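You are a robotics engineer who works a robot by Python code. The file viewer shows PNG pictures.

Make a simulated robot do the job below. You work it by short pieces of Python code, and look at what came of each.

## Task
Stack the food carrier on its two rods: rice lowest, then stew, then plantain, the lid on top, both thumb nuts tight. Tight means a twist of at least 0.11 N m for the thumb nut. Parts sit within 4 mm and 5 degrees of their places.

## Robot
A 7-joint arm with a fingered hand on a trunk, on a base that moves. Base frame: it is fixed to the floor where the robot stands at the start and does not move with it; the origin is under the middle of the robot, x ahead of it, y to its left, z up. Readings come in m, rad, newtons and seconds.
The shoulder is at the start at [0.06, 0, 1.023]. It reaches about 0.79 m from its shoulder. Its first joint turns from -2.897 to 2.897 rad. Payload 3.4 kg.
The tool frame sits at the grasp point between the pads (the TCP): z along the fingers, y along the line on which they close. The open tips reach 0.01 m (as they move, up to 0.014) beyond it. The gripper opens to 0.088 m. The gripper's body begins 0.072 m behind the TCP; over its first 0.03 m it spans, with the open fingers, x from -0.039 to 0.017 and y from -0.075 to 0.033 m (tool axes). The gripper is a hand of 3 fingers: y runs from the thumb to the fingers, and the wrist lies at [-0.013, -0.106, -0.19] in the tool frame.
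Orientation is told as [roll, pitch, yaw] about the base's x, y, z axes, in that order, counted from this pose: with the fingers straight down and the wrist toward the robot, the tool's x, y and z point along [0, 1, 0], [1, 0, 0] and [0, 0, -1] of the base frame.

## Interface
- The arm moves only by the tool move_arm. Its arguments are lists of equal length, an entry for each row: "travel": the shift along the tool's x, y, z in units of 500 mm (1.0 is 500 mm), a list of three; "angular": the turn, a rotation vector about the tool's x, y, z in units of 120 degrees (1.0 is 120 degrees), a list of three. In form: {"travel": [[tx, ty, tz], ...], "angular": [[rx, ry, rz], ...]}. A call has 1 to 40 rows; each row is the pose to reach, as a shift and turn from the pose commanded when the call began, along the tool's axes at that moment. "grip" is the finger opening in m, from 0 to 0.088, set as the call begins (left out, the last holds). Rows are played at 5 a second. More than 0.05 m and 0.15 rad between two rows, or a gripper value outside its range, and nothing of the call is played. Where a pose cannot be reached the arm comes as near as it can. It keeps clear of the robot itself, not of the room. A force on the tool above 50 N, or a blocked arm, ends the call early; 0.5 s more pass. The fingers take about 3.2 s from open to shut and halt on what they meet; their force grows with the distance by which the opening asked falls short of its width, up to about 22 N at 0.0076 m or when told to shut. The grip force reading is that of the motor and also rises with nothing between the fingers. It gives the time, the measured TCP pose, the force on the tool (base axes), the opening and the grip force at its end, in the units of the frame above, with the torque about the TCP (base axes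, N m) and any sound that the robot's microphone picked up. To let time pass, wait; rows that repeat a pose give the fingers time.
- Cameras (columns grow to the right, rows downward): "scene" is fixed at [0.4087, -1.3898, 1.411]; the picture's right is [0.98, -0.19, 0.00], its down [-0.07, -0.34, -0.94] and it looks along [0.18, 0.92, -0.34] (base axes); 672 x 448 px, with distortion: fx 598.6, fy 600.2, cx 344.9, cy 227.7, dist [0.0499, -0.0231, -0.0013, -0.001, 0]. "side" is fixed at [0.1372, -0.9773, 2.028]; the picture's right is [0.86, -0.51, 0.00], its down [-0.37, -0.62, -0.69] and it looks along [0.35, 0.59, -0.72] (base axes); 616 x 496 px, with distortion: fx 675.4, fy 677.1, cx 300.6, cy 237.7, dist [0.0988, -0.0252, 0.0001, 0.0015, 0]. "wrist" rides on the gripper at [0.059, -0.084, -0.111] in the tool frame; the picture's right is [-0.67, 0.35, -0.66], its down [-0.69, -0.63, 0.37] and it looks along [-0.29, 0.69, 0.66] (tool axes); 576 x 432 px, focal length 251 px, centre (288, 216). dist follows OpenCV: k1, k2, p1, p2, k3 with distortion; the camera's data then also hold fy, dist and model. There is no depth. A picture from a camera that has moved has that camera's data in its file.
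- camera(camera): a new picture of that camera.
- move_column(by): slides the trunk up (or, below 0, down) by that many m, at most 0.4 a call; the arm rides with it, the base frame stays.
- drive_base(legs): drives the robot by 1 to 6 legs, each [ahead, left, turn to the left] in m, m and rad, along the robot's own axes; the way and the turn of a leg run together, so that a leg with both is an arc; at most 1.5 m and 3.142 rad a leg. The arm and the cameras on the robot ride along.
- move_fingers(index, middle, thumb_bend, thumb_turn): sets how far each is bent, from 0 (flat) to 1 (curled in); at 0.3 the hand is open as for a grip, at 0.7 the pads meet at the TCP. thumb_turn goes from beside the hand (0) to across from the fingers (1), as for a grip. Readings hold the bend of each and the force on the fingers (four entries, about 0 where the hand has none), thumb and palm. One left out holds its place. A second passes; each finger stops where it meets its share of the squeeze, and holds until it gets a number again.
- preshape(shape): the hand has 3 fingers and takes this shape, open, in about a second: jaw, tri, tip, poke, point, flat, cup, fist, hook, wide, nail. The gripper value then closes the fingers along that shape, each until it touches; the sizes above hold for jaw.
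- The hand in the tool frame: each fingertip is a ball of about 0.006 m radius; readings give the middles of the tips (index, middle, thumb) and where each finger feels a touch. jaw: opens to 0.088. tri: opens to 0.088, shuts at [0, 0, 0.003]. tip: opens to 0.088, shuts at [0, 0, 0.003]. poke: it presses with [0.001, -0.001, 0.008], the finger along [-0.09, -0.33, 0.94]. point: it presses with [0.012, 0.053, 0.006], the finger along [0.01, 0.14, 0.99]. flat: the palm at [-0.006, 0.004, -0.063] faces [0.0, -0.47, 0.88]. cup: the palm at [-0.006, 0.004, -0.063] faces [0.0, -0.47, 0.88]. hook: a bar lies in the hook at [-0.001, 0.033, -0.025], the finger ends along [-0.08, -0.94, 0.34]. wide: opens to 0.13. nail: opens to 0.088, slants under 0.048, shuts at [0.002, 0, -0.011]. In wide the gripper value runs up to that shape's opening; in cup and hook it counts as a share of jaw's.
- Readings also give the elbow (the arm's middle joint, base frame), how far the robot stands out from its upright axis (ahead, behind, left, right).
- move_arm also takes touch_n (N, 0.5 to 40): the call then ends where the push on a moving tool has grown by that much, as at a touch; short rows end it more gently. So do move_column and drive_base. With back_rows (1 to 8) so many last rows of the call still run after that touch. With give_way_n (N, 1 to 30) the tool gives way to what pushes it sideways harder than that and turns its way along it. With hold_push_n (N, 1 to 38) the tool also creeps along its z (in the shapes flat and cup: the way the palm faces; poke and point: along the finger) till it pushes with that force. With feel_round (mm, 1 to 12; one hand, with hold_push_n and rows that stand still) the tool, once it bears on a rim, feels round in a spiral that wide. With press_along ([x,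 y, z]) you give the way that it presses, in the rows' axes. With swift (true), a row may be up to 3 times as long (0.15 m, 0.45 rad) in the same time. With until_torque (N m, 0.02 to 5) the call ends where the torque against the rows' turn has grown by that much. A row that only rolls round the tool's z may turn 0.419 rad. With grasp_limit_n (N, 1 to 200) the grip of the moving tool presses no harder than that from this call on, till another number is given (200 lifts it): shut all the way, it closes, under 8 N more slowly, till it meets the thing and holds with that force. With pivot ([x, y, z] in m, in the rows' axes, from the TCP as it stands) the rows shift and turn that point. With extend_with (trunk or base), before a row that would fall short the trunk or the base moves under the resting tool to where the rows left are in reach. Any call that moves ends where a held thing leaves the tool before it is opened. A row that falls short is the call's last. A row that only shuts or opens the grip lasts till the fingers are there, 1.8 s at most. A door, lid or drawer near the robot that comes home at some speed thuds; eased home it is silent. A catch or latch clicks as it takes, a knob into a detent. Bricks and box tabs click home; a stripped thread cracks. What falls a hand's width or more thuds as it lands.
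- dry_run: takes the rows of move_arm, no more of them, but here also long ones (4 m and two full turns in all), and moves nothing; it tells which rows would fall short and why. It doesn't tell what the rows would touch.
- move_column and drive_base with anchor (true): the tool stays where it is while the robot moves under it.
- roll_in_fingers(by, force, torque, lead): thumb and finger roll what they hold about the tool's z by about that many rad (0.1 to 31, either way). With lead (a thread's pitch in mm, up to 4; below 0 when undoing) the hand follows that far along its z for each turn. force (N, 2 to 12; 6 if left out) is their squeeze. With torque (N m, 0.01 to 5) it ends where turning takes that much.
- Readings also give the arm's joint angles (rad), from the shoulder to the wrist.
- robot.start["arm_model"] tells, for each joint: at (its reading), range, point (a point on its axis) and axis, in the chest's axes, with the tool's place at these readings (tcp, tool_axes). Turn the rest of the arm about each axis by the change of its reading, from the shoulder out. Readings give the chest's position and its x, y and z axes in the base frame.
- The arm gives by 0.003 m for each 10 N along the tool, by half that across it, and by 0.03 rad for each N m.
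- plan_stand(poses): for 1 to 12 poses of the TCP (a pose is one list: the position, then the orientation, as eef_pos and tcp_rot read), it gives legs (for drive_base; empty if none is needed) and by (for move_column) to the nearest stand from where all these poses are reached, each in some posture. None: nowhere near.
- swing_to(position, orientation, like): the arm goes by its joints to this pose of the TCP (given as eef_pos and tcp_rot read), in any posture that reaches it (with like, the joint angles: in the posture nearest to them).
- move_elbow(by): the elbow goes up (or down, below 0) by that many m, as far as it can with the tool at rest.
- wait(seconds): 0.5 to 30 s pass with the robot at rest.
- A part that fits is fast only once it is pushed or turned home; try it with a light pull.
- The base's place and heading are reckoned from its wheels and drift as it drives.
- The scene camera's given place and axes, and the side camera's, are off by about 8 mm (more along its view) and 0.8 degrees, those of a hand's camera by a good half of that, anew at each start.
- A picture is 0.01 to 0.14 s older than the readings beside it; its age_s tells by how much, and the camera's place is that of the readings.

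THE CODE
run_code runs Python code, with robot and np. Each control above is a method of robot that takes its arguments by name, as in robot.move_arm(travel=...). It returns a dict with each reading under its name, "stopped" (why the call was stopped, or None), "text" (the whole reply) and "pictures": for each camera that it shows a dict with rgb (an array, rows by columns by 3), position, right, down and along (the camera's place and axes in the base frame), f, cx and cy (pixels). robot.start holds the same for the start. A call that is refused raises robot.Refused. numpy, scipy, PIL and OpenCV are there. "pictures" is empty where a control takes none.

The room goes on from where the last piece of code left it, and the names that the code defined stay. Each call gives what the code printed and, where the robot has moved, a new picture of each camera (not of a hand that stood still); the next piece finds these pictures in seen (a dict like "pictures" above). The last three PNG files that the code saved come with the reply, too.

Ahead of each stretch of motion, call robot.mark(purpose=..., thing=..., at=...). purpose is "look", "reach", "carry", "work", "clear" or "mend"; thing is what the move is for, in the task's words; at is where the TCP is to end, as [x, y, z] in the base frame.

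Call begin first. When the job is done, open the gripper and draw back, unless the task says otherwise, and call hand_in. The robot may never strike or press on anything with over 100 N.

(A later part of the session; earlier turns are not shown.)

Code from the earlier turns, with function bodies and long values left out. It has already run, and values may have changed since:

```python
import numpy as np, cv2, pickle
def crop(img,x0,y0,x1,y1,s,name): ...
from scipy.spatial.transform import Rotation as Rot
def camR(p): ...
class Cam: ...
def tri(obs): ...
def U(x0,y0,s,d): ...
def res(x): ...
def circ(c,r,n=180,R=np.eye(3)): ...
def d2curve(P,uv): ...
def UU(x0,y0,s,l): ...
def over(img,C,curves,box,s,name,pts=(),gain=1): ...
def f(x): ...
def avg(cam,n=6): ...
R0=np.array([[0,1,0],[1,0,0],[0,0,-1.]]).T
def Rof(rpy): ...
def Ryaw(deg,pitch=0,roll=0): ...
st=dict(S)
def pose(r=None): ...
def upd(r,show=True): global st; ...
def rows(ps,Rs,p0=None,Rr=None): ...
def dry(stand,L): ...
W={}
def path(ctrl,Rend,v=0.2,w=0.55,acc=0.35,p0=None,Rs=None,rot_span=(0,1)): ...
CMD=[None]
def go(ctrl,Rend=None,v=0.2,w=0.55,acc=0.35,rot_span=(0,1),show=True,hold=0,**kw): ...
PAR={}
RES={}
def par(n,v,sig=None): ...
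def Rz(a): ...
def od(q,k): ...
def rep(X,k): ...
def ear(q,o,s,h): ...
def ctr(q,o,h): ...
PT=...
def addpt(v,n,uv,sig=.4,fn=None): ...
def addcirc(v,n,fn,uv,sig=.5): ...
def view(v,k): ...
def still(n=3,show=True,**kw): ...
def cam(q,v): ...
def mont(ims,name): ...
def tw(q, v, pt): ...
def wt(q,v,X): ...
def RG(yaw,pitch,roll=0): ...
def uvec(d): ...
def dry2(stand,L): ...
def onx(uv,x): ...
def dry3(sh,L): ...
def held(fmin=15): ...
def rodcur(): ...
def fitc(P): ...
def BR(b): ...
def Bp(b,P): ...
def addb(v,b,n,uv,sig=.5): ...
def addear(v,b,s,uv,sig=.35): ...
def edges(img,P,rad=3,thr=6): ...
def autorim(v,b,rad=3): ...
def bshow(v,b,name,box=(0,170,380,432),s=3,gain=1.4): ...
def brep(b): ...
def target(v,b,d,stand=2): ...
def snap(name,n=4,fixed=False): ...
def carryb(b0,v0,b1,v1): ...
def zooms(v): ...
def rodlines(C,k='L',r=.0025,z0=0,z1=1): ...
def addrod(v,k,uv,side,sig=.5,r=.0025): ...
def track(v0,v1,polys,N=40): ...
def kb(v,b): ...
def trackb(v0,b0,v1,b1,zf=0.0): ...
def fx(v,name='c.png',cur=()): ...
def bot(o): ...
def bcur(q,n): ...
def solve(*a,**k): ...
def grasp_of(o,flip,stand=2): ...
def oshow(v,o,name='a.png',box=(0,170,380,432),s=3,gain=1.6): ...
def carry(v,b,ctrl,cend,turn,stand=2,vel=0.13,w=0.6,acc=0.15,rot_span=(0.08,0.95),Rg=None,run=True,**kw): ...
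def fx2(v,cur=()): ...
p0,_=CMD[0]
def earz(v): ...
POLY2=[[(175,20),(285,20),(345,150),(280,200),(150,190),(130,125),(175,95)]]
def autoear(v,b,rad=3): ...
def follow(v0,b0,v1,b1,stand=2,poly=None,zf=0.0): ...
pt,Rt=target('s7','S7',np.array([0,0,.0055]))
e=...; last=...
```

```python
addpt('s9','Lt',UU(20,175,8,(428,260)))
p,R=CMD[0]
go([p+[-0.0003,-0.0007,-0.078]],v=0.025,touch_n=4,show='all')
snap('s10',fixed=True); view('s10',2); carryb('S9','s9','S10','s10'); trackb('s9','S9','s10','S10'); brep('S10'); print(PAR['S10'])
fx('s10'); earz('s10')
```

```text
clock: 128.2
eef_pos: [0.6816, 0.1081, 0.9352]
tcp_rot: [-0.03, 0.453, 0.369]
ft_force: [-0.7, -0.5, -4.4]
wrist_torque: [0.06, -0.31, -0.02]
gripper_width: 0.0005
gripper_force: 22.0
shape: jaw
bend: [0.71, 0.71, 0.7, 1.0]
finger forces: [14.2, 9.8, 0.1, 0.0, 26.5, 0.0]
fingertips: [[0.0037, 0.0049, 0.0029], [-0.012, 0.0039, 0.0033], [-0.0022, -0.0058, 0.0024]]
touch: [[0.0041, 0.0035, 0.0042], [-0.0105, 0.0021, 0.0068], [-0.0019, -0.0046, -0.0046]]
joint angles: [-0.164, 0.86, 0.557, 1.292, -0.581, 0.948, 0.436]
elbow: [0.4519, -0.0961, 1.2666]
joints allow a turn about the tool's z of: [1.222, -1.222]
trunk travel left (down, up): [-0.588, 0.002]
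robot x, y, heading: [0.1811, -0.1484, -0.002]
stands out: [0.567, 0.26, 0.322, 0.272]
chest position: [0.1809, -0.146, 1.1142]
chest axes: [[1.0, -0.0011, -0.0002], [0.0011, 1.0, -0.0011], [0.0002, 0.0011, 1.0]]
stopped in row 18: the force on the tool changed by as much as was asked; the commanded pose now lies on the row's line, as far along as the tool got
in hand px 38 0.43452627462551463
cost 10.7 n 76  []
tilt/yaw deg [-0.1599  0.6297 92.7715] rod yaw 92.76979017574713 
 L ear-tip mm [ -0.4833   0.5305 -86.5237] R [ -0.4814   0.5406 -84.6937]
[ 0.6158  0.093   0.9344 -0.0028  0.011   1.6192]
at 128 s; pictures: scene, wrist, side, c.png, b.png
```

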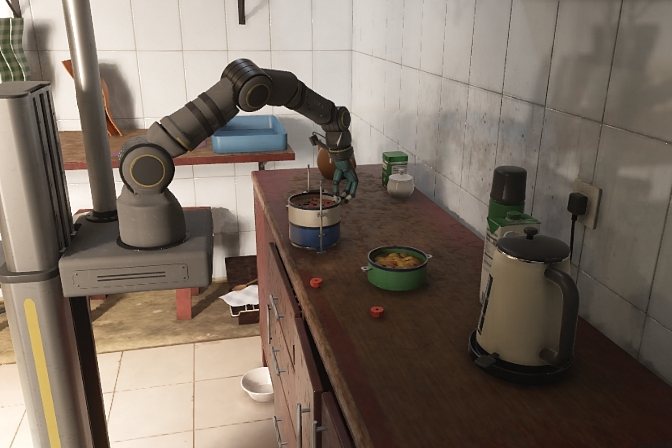

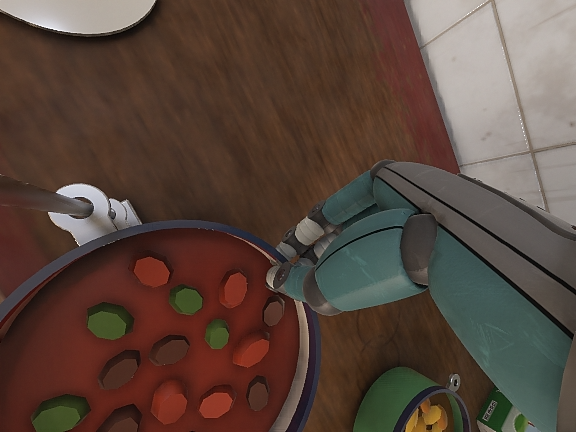

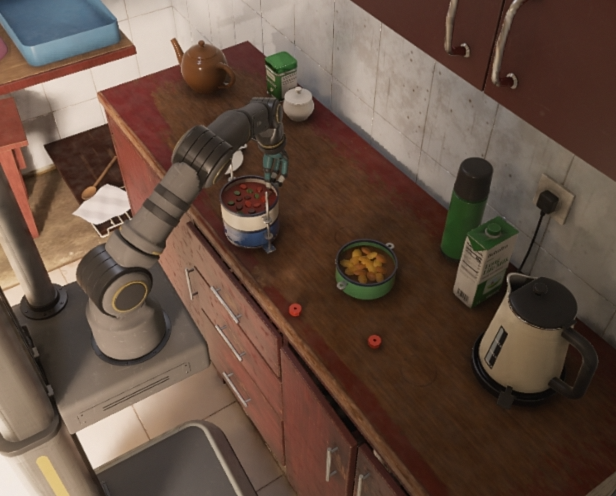

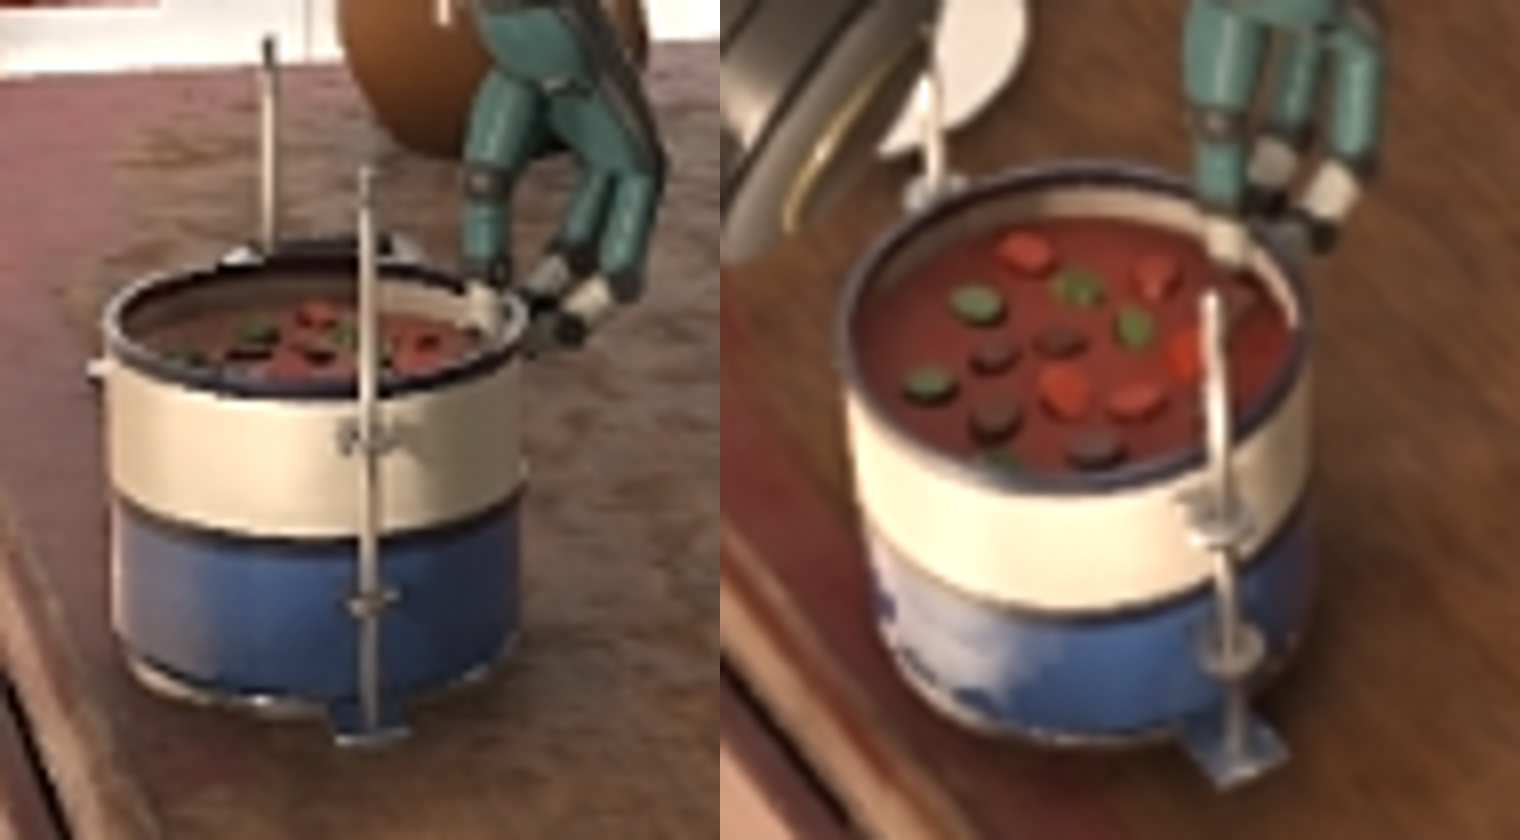

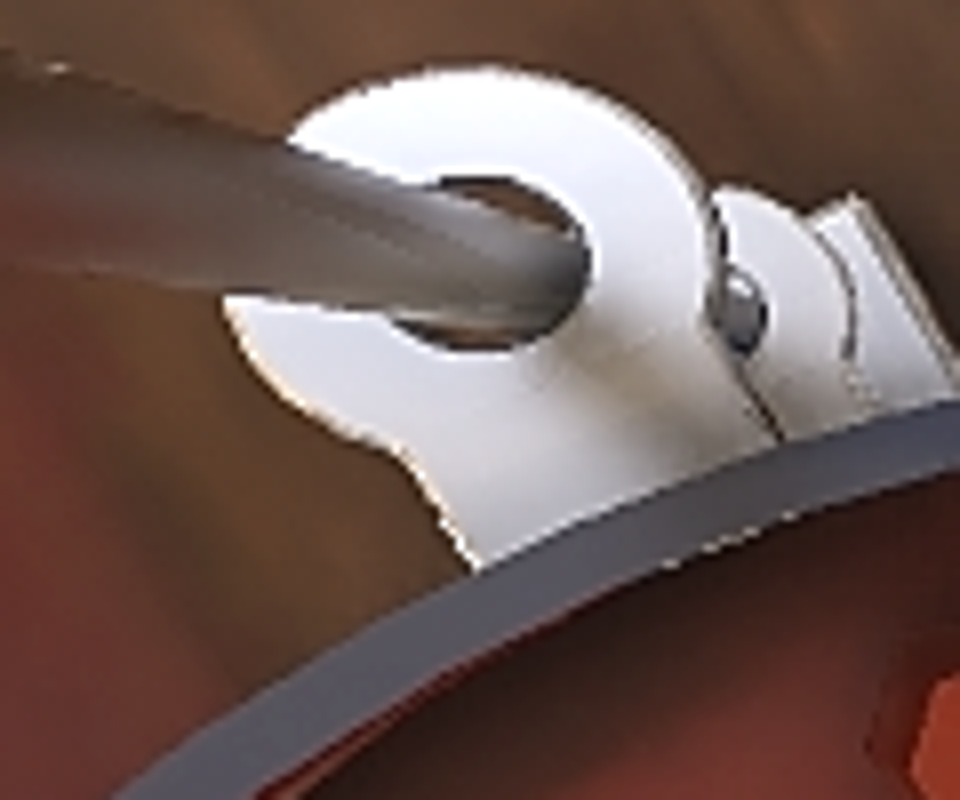

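```python
OFF=82
g,yg=grasp_of('plan',0); print(g,yg)
p,R=pose()
ctrl=[p+[0.003,0,0.075],(0.73,0.0,1.01),(g[0],g[1],0.98),(g[0],g[1],0.922)]
ps,RR=path(ctrl,RG(yg,30),v=0.18,w=0.65,rot_span=(0.12,0.9))
d=robot.dry_run(**rows(ps+[g-[0,0,.012]],RR+[RR[-1]])); print(len(ps),d['text'])
assert 'every row' in d['text']
robot.mark(purpose='clear',thing='stew',at=list(p+[0,0,0.06]))
still(2,grip=0.024)
assert max(st['finger forces'])<1
robot.mark(purpose='reach',thing='plantain',at=[g[0],g[1],0.876])
go(ctrl,RG(yg,30),v=0.18,w=0.65,rot_span=(0.12,0.9),hold=1,show='all')
snap('g1',fixed=True); view('g1',2); oshow('g1','plan'); fx('g1')
```

```text
[ 0.7956 -0.242   0.8875] -67.57937435809123
18 every row is in reach
fingertips at the last pose, as now bent (base frame): [[0.801, -0.243, 0.871], [0.787, -0.249, 0.872], [0.793, -0.237, 0.877]]
{'stopped': None, 'clock': 129.7, 'eef_pos': [0.6824, 0.1081, 0.935], 'tcp_rot': [-0.031, 0.452, 0.369], 'ft_force': [-0.4, -0.3, 0.0], 'wrist_torque': [0.01, -0.03, -0.02], 'gripper_width': 0.0232, 'gripper_force': 0.1, 'finger forces': [0.0, 0.0, 0.1, 0.0, 0.0, 0.1], 'fingertips': [[0.0052, 0.0169, 0.0029], [-0.0094, 0.0182, 0.0039], [-0.0002, -0.018, 0.002]]}
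  extra {'mean force': [0.33, 0.14, -0.61], "joints allow a turn about the tool's z of": [1.222, -1.222]}
clock: 134.5
eef_pos: [0.7963, -0.2416, 0.9223]
tcp_rot: [-0.004, 0.528, -1.179]
ft_force: [0.5, -0.4, 0.5]
wrist_torque: [-0.04, 0.01, 0.03]
gripper_width: 0.0237
gripper_force: 0.1
shape: jaw
bend: [0.6, 0.59, 0.6, 1.0]
finger forces: [0.1, 0.1, 0.0, 0.1, 0.0, 0.0]
fingertips: [[0.0052, 0.0169, 0.0029], [-0.0098, 0.0186, 0.0024], [0.0004, -0.0179, 0.0026]]
joint angles: [0.265, 1.126, 0.204, 0.749, -0.302, 1.227, 1.087]
elbow: [0.4829, -0.209, 1.1999]
joints allow a turn about the tool's z of: [0.175, -1.745]
trunk travel left (down, up): [-0.588, 0.002]
robot x, y, heading: [0.1811, -0.1484, -0.002]
stands out: [0.683, 0.26, 0.273, 0.272]
chest position: [0.181, -0.1462, 1.1144]
chest axes: [[1.0, -0.0011, -0.0002], [0.0011, 1.0, -0.0003], [0.0002, 0.0003, 1.0]]
at 134 s; pictures: scene, wrist, side, a.png, c.png
```

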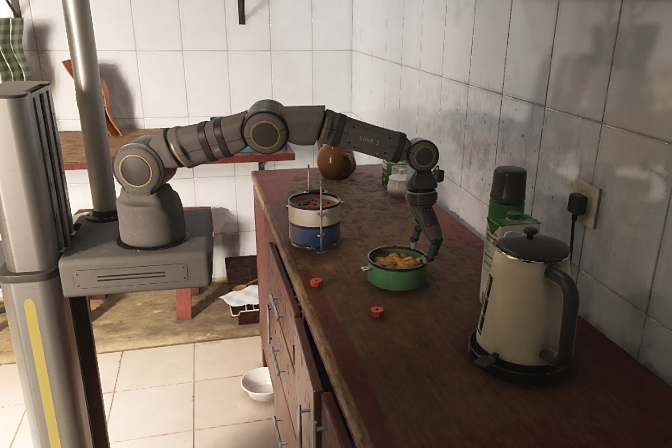

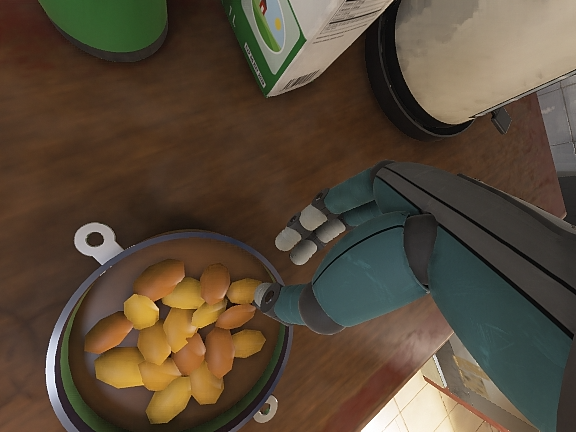

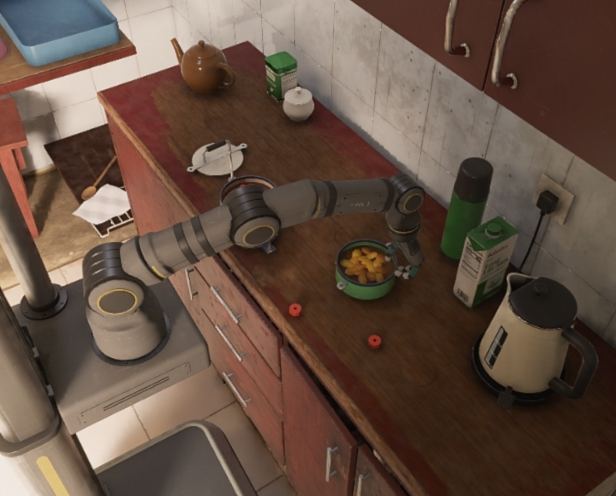

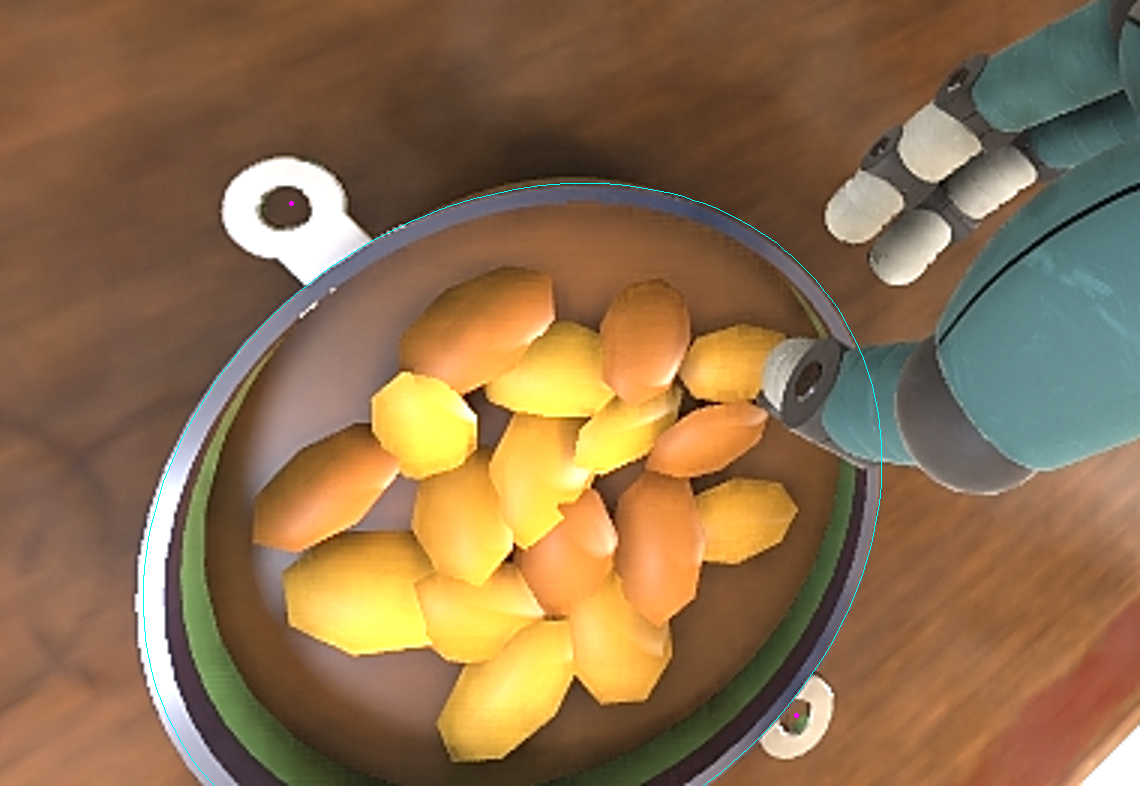

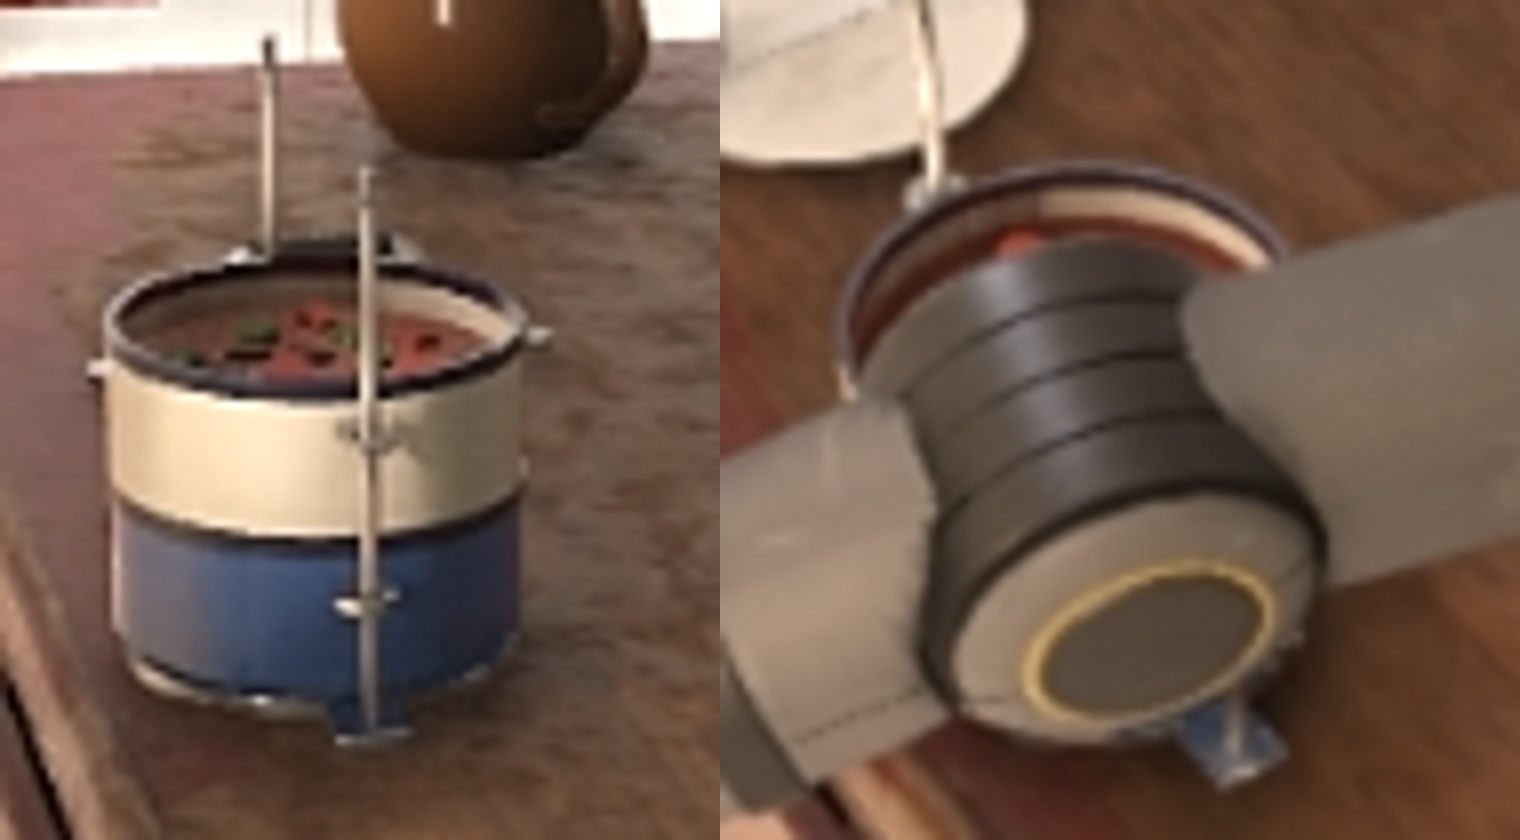

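```python
addpt('g1','gF',UU(0,170,3,(284,208)));addpt('g1','gN',UU(0,170,3,(796,717)))
addcirc('g1','Ro',lambda q:circ(ctr(q,'plan','H'),q['Ro']),UU(0,170,3,[(305,287),(372,241),(200,400),(137,600),(155,710),(197,780),(715,780),(762,737),(812,675),(868,560),(882,480)]),.6)
solve(free=['plan','e_g1'],keys=[k for k in RES if k[0]=='g1' or k[1] in('gN','gF')],show=['plan'])
g,yg=grasp_of('plan',0); gw=ctr(PAR,'plan','H')+0.0662*uvec(yg)-[0,0,0.0115]
p,R=CMD[0]; pt=p+gw-tw(PAR,'g1',[0,0,0]); print(pt)
go([pt+[0,0,.035],pt],RG(yg,30),v=0.05)
snap('g2'); view('g2',2); print(wt(PAR,'g2',ctr(PAR,'plan','H'))); oshow('g2','plan','b.png')
par('G2',[*ctr(PAR,'plan','he'),0,0,PAR['plan'][2]])
still(3,grip=0.0)
robot.mark(purpose='carry',thing='plantain',at=[0.683,0.105,0.986])
if st['gripper_force']>19:
    p,R=CMD[0]
    go([p+[0,0,0.014]],v=0.02,hold=1,show='all')
snap('g3',fixed=True); view('g3',2)
over(W['g3']['rgb'],None,[],(0,170,380,432),3,'a.png',gain=1.4)
over(W['g3']['scene']['rgb'],None,[],(350,215,460,305),9,'c.png',gain=1.6)
```

```text
cost 6.8 n 37  []
plan [ 0.7687 -0.1763  0.2597] +- [0.0003 0.0003 0.0025]
[ 0.7933 -0.2413  0.8751]
{'stopped': None, 'clock': 136.1, 'eef_pos': [0.7935, -0.2415, 0.8764], 'tcp_rot': [-0.002, 0.527, -1.18], 'ft_force': [0.1, -0.2, -0.4], 'wrist_torque': [0.0, -0.01, 0.04], 'gripper_width': 0.0237, 'gripper_force': 0.1, 'finger forces': [0.1, 0.0, 0.0, 0.1, 0.0, 0.0], 'fingertips': [[0.0052, 0.0169, 0.0029], [-0.0098, 0.0186, 0.0024], [0.0004, -0.0179, 0.0026]]}
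  extra {"joints allow a turn about the tool's z of": [0.175, -1.745]}
[-0.001  -0.0626  0.0236]
{'stopped': None, 'clock': 138.1, 'eef_pos': [0.794, -0.2416, 0.8759], 'tcp_rot': [-0.004, 0.52, -1.176], 'ft_force': [-0.1, -0.6, 0.6], 'wrist_torque': [-0.26, -0.16, 0.05], 'gripper_width': 0.0016, 'gripper_force': 22.3, 'finger forces': [13.7, 9.4, 0.0, 0.1, 26.8, 0.0], 'fingertips': [[0.0038, 0.0058, 0.0024], [-0.0106, 0.0071, 0.0032], [-0.0005, -0.0056, 0.0028]]}
  extra {'mean force': [-0.24, -0.38, 0.13], 'touch': [[0.0039, 0.0032, 0.0032], [-0.0077, 0.0035, 0.0081], [0.0002, -0.0049, -0.0041]], "joints allow a turn about the tool's z of": [0.175, -1.745]}
clock: 139.9
eef_pos: [0.7963, -0.2399, 0.8882]
tcp_rot: [0.005, 0.525, -1.166]
ft_force: [-0.4, 1.0, -4.1]
wrist_torque: [-0.31, -0.06, 0.01]
gripper_width: 0.0016
gripper_force: 21.7
shape: jaw
bend: [0.7, 0.69, 0.7, 1.0]
finger forces: [14.2, 8.8, 0.1, 0.0, 23.5, 0.0]
fingertips: [[0.0038, 0.0058, 0.0024], [-0.0102, 0.0056, 0.003], [0.0, -0.0041, 0.0021]]
touch: [[0.003, 0.0043, 0.003], [-0.008, 0.0039, 0.0087], [-0.0006, -0.0049, -0.0059]]
joint angles: [0.264, 1.157, 0.19, 0.801, -0.302, 1.136, 1.094]
elbow: [0.4832, -0.2078, 1.1887]
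joints allow a turn about the tool's z of: [0.175, -1.745]
trunk travel left (down, up): [-0.588, 0.002]
robot x, y, heading: [0.1811, -0.1484, -0.002]
stands out: [0.68, 0.26, 0.273, 0.272]
chest position: [0.1814, -0.1463, 1.1144]
chest axes: [[1.0, -0.0011, -0.0006], [0.0011, 1.0, -0.0002], [0.0006, 0.0002, 1.0]]
at 140 s; pictures: scene, wrist, side, b.png, a.png, c.png
```

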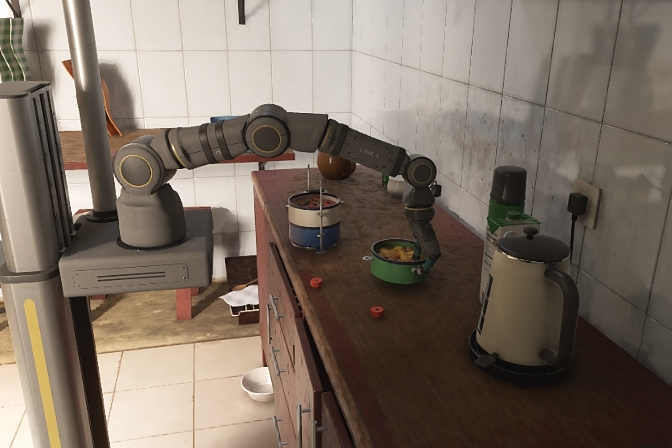

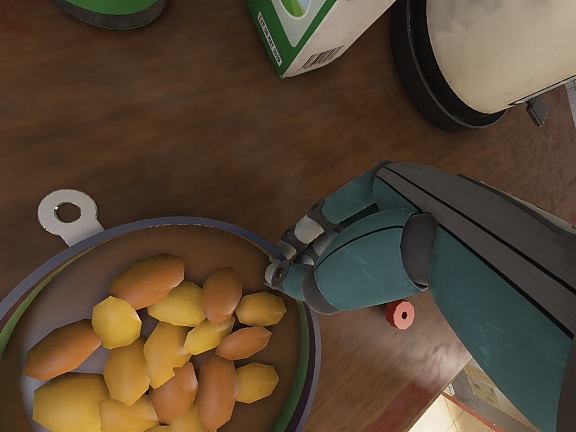

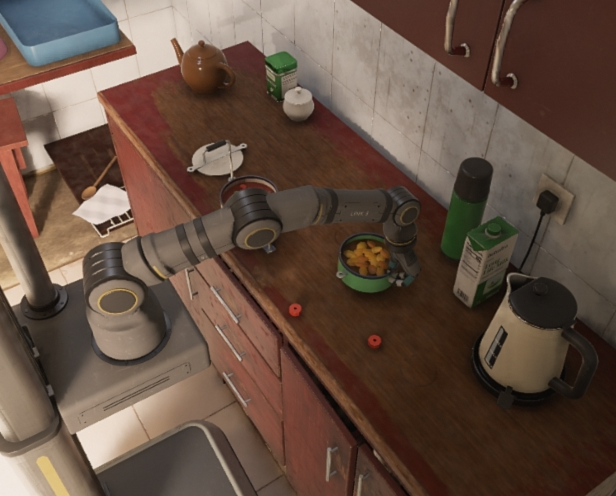

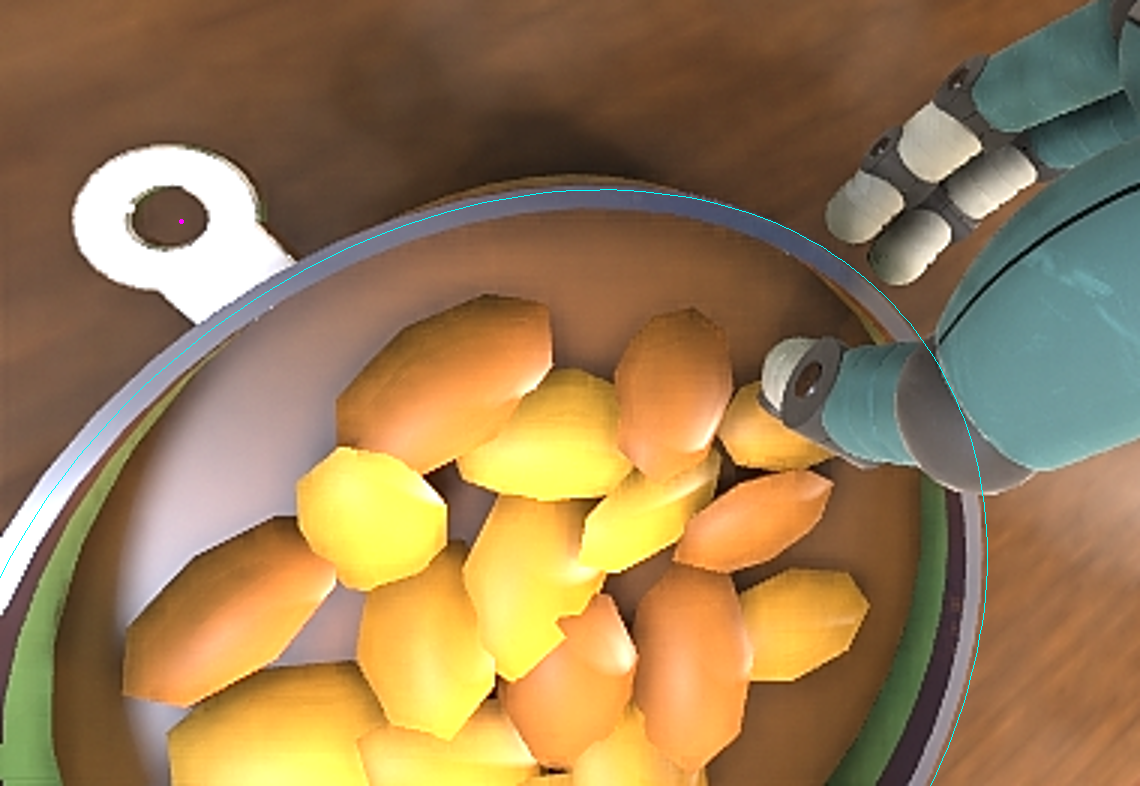

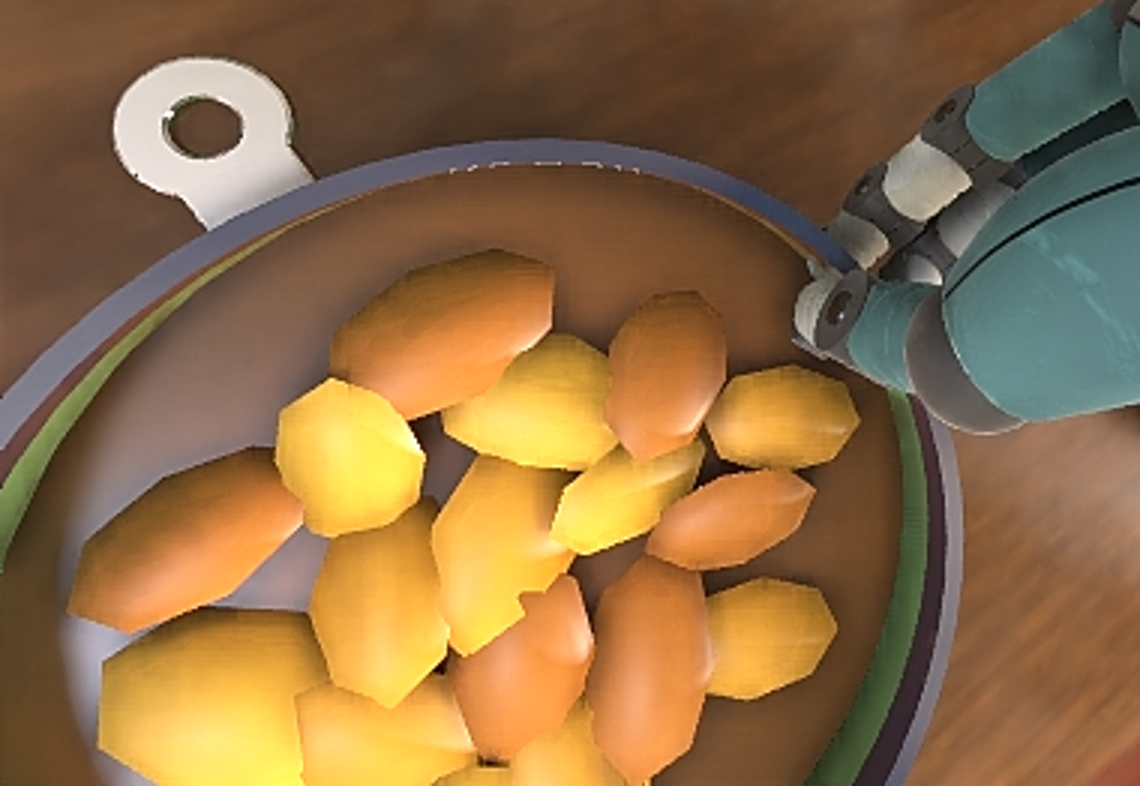

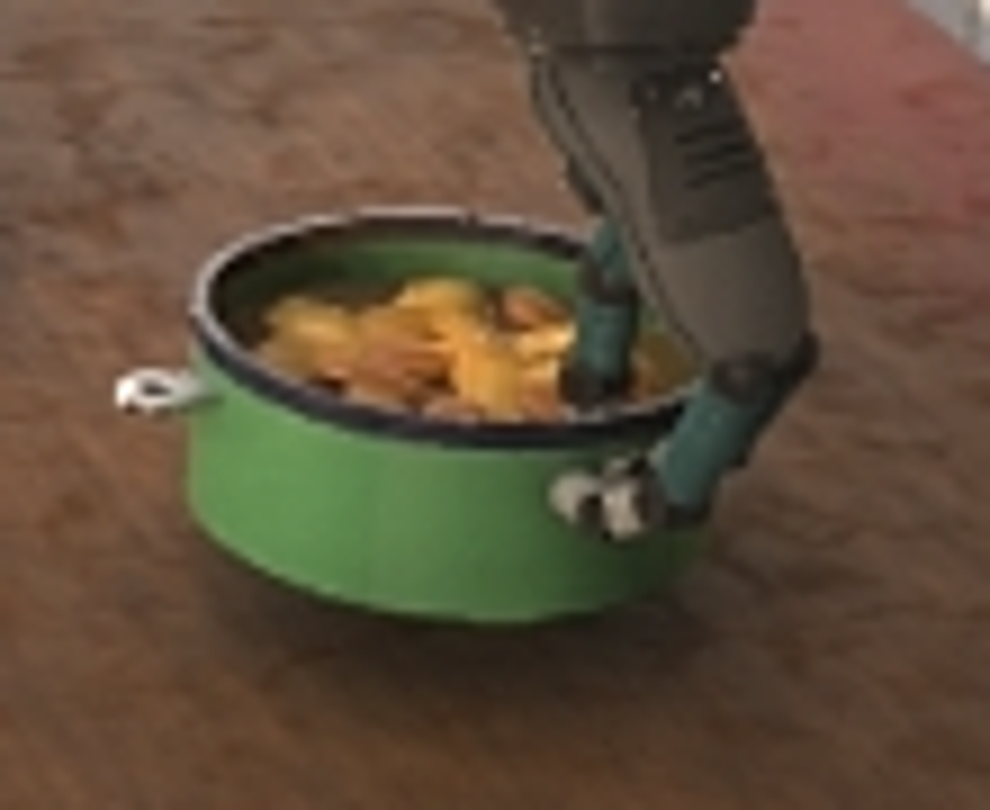

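```python
par('G3',[.777,-.176,.892,0,0,.15])
addpt('g3','G3eL',UU(0,170,3,(203,127)),fn=lambda q:Bp(q['G3'],[q['a'][0],0,0]))
addb('g3','G3','earL',UU(0,170,3,[(112,130),(205,56),(294,120),(138,80),(270,78),(140,182)]))
addb('g3','G3','Ro',UU(0,170,3,[(2,395),(100,301),(208,231),(315,181),(540,138),(720,171),(822,229),(950,430),(964,540),(947,670),(907,780)]),.6)
addear('scene','G3',-1,UU(350,215,9,(152,390)))
addb('scene','G3','bot',UU(350,215,9,[(260,568),(480,624),(620,602)]),.6);addb('scene','G3','Ro',UU(350,215,9,[(260,232),(400,207),(550,224)]),.6)
solve(free=['G3','e_g3'],keys=kb('g3','G3'),show=['G3']); brep('G3')
ce=ctr(PAR,'rod','hr')+[-.004,0,.062]
carry('g3','G3',[(0.77,-0.17,0.97),(0.70,-0.11,1.075),(0.64,0.0,1.086)],ce,PAR['rod'][2]-PAR['G3'][5],vel=0.12)
snap('g4',fixed=True); view('g4',2); carryb('G3','g3','G4','g4'); trackb('g3','G3','g4','G4'); autorim('g4','G4'); autoear('g4','G4'); solve(free=['G4'],keys=kb('g4','G4'),show=False)
bshow('g4','G4','a.png',gain=1.3); brep('G4'); fx2('g4'); earz('g4')
```

```text
cost 6.5 n 33  []
G3 [ 0.7768 -0.1721  0.8896  0.0379  0.0466  0.1393] +- [0.0005 0.0006 0.0004 0.0109 0.0048 0.0034]
tilt/yaw deg [2.1698 2.6717 7.9822] rod yaw 92.76979017574713 
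 L ear-tip mm [ 246.9011 -336.0983 -134.2852] R [  74.1635 -193.0304 -126.5257]
22 every row is in reach
fingertips at the last pose, as now bent (base frame): [[0.679, 0.104, 1.08], [0.684, 0.09, 1.079], [0.672, 0.097, 1.086]]
clock: 145.3
eef_pos: [0.6789, 0.098, 1.0843]
tcp_rot: [0.046, 0.476, 0.331]
ft_force: [0.2, -0.3, -5.0]
wrist_torque: [0.05, -0.33, 0.03]
gripper_width: 0.0023
gripper_force: 22.6
shape: jaw
bend: [0.71, 0.71, 0.69, 1.0]
finger forces: [13.2, 10.4, 0.1, 0.0, 23.4, 0.1]
fingertips: [[0.0037, 0.0037, 0.0019], [-0.0078, 0.0038, 0.0021], [0.0008, -0.006, 0.0013]]
touch: [[0.0046, 0.0016, 0.0038], [-0.0061, 0.0022, 0.0069], [-0.0004, -0.0064, -0.0053]]
joint angles: [-0.115, 0.681, 0.618, 1.087, -0.396, 1.302, 0.354]
elbow: [0.4225, -0.1068, 1.3006]
joints allow a turn about the tool's z of: [1.047, -1.222]
trunk travel left (down, up): [-0.588, 0.002]
robot x, y, heading: [0.1811, -0.1484, -0.002]
stands out: [0.566, 0.26, 0.306, 0.272]
chest position: [0.1808, -0.1459, 1.1145]
chest axes: [[1.0, -0.0011, -0.0002], [0.0011, 1.0, -0.0011], [0.0002, 0.0011, 1.0]]
in hand px 8 6.479471812156255
cost 7.1 n 16  ["('g4', 'G4trk')"]
cost 21.4 n 57  ["('g4', 'G4trk')", "('g4', 'G4earL')"]
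tilt/yaw deg [ 1.708   8.294  91.5871] rod yaw 92.76979017574713 
 L ear-tip mm [-4.4485 -5.2443 52.7288] R [-7.5726 -3.6243 76.7439]
at 145 s; pictures: scene, wrist, side, a.png, c.png, b.png
```

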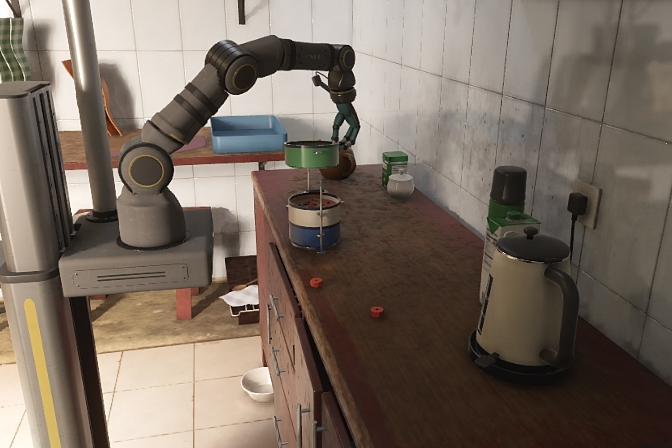

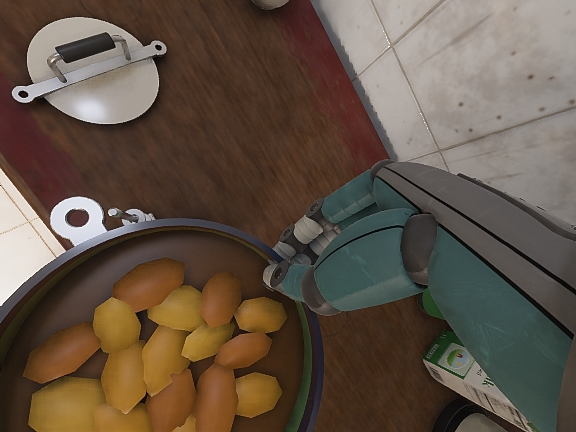

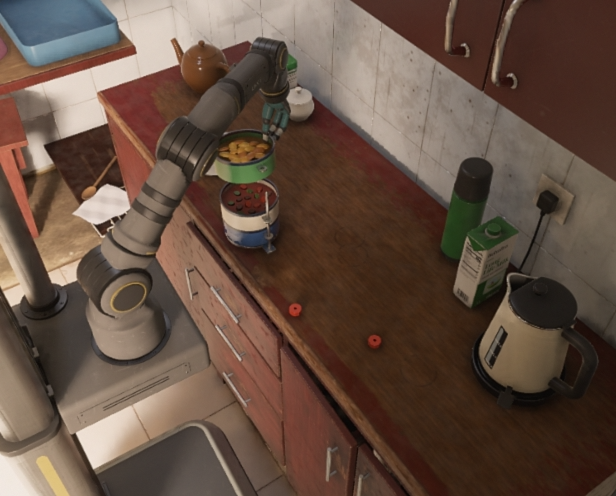

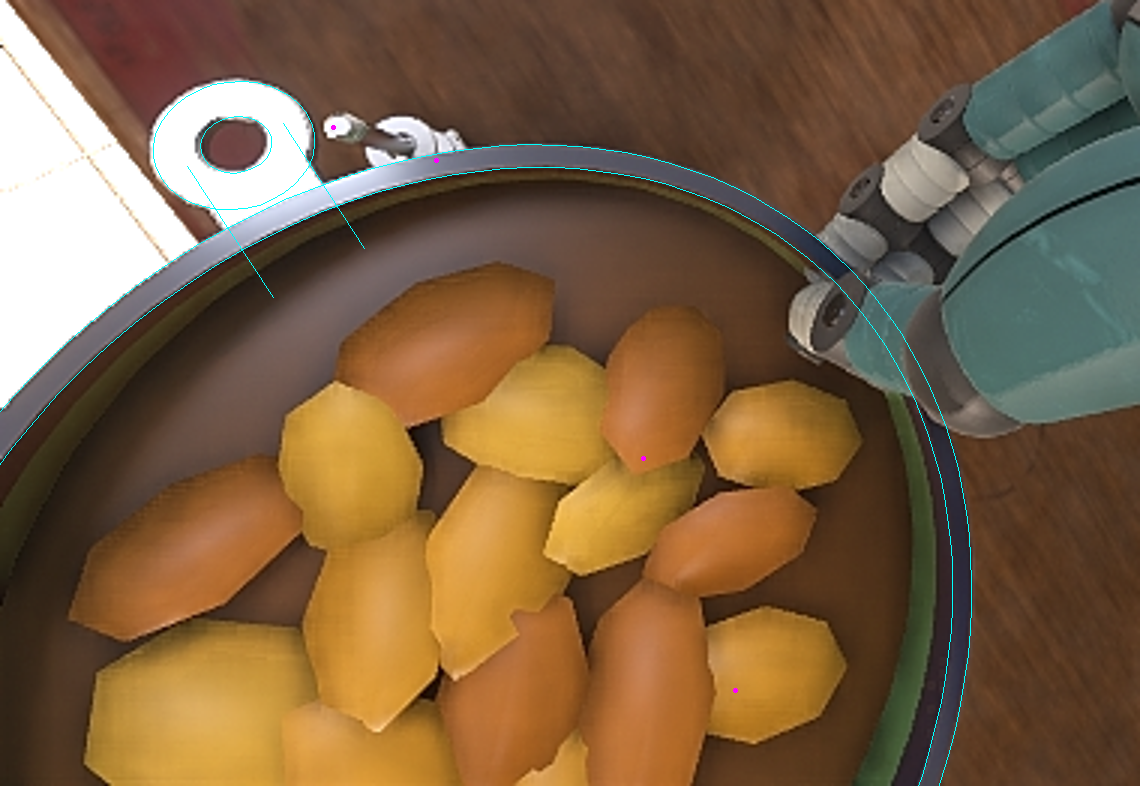

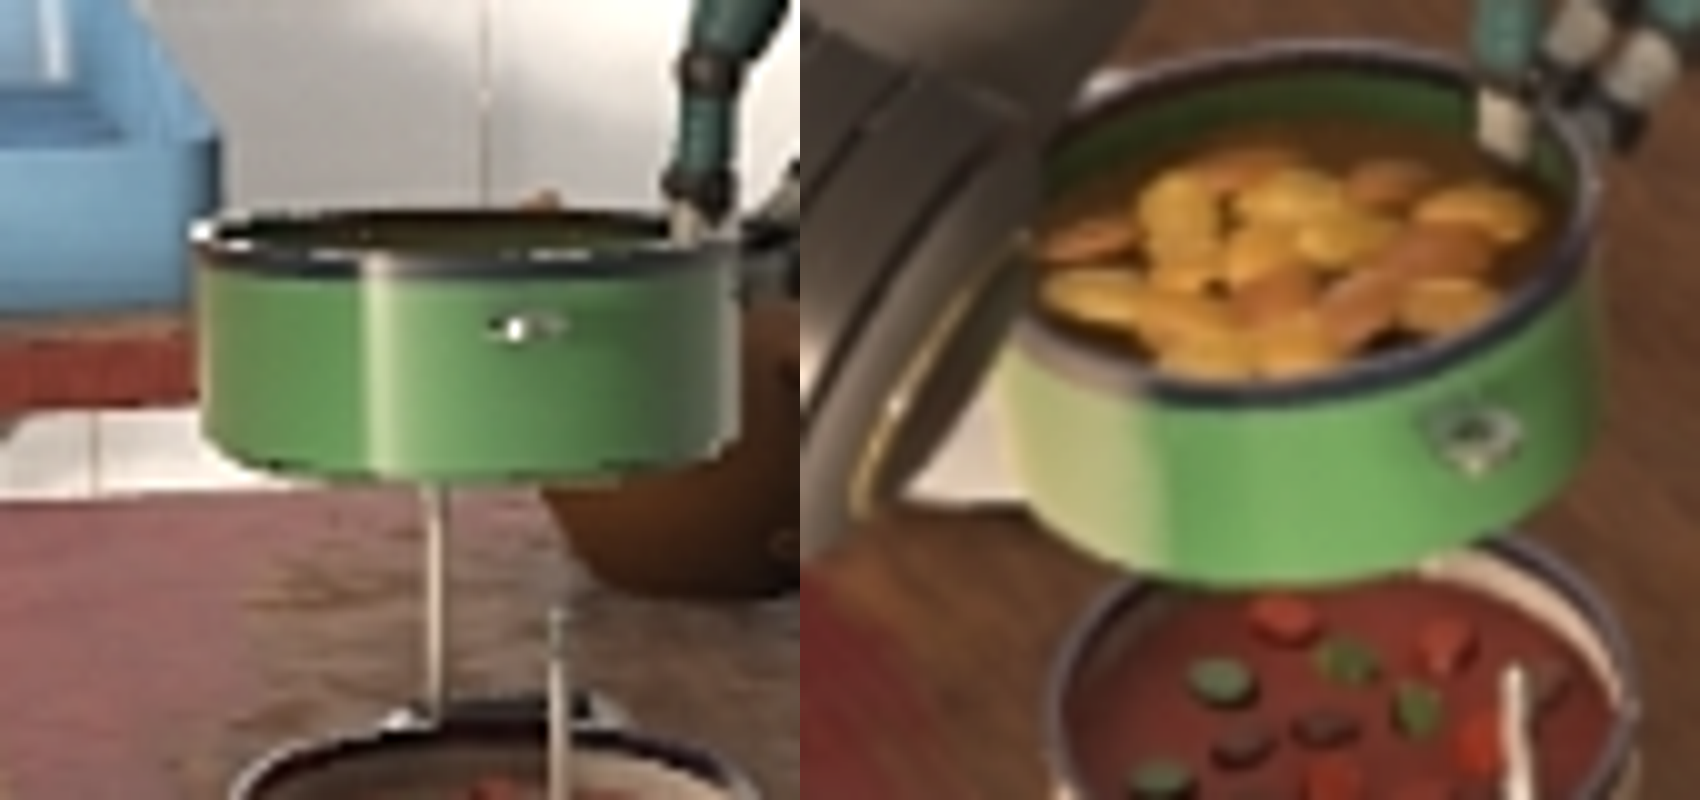

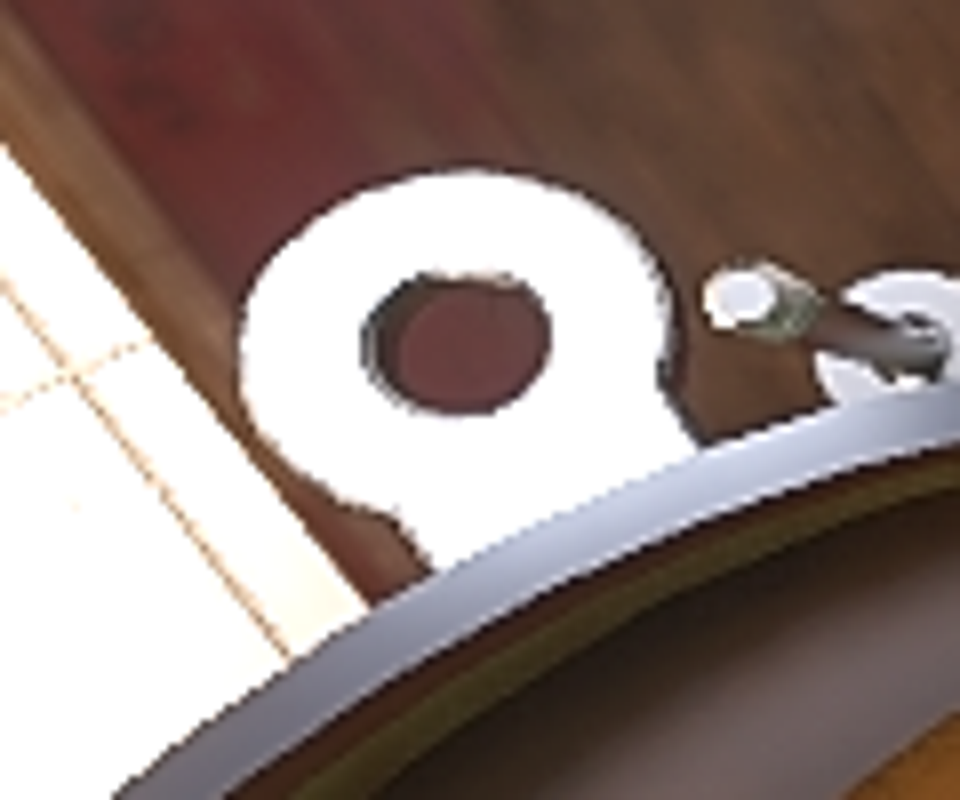

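```python
del RES['g4','G4trk']
addear('scene','G4',-1,UU(265,120,10,(527,326)),.5);addear('side','G4',-1,UU(195,125,10,(676,436)))
addb('scene','G4','bot',UU(265,120,10,[(280,476),(470,488),(660,470)]),.6);addb('scene','G4','Ro',UU(265,120,10,[(330,212),(470,207),(620,212)]),.6)
addb('side','G4','bot',UU(195,125,10,[(270,540),(460,592),(680,540)]),.6);addb('side','G4','Ro',UU(195,125,10,[(380,52),(500,36),(630,48)]),.6)
addpt('g4','Lt',UU(20,175,8,(745,297)))
solve(free=['G4','e_g4'],keys=kb('g4','G4'),show=False); brep('G4')
print('tips in bowl',[(tw(PAR,'g4',t)-PAR['G4'][:3])@BR(PAR['G4']) for t in W['g4']['tips']])
pt,Rt=target('g4','G4',np.array([0,0,.010])); p0,_=CMD[0]
go([(pt[0],pt[1],p0[2]-.003),pt],Rt,v=0.04,w=0.2,rot_span=(0,.5),hold=1)
def follow(v0,b0,v1,b1,stand=2,poly=None,zf=0.004):
    snap(v1,fixed=True); view(v1,stand); track(v0,v1,poly or POLY2); solve(free=['e_'+v1],keys=[(v1,'trk'+v0)],show=False); carryb(b0,v0,b1,v1)
    try: trackb(v0,b0,v1,b1,zf)
    except Exception as x: print(x)
    for i in range(2):
        autorim(v1,b1); autoear(v1,b1); solve(free=[b1],keys=[k for k in RES if k[1].startswith(b1)],show=False)
    brep(b1); B=PAR[b1];a=PAR['a'][0]; return np.array([Bp(B,[a,0,0])-PT['Lt'](PAR),Bp(B,[-a,0,0])-PT['Rt'](PAR)])
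e=follow('g4','G4','g5','G5'); bshow('g5','G5','a.png',gain=1.3); earz('g5'); fx2('g5')
```

```text
cost 20.4 n 65  ["('g4', 'G4earL')"]
tilt/yaw deg [ 0.2385  7.4743 91.8214] rod yaw 92.76979017574713 
 L ear-tip mm [-5.2539 -4.8736 53.4804] R [-8.0075 -3.5685 75.1396]
tips in bowl [array([ 0.0152, -0.0682,  0.0001]), array([ 0.0043, -0.0714, -0.002 ]), array([ 0.0093, -0.0611,  0.0042])]
{'stopped': None, 'clock': 147.4, 'eef_pos': [0.6829, 0.1032, 1.0326], 'tcp_rot': [0.178, 0.43, 0.407], 'ft_force': [-0.6, 0.0, -4.1], 'wrist_torque': [0.13, -0.27, 0.0], 'gripper_width': 0.0022, 'gripper_force': 21.9, 'finger forces': [12.0, 11.8, 0.0, 0.1, 23.5, 0.0], 'fingertips': [[0.0037, 0.0037, 0.0019], [-0.0077, 0.0063, 0.0017], [-0.0016, -0.0058, 0.0021]]}
  extra {'touch': [[0.0035, 0.0009, 0.0026], [-0.0087, 0.0032, 0.0071], [-0.0016, -0.0048, -0.0051]], "joints allow a turn about the tool's z of": [1.222, -1.222]}
tracked 35 [-0.5101  0.123 ] [0.2278 0.2795]
cost 7.4 n 76  []
in hand px 20 24.80488448730497
cost 58.0 n 40  ["('g5', 'G5trk')"]
cost 74.0 n 93  ["('g5', 'G5trk')"]
cost 73.0 n 93  ["('g5', 'G5trk')"]
tilt/yaw deg [ -1.1784  -0.5789 103.4618] rod yaw 92.76979017574713 
 L ear-tip mm [-12.6859 -14.3835   9.4285] R [18.0446 -9.9911  7.7462]
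at 147 s; pictures: scene, wrist, side, a.png, b.png, c.png
```

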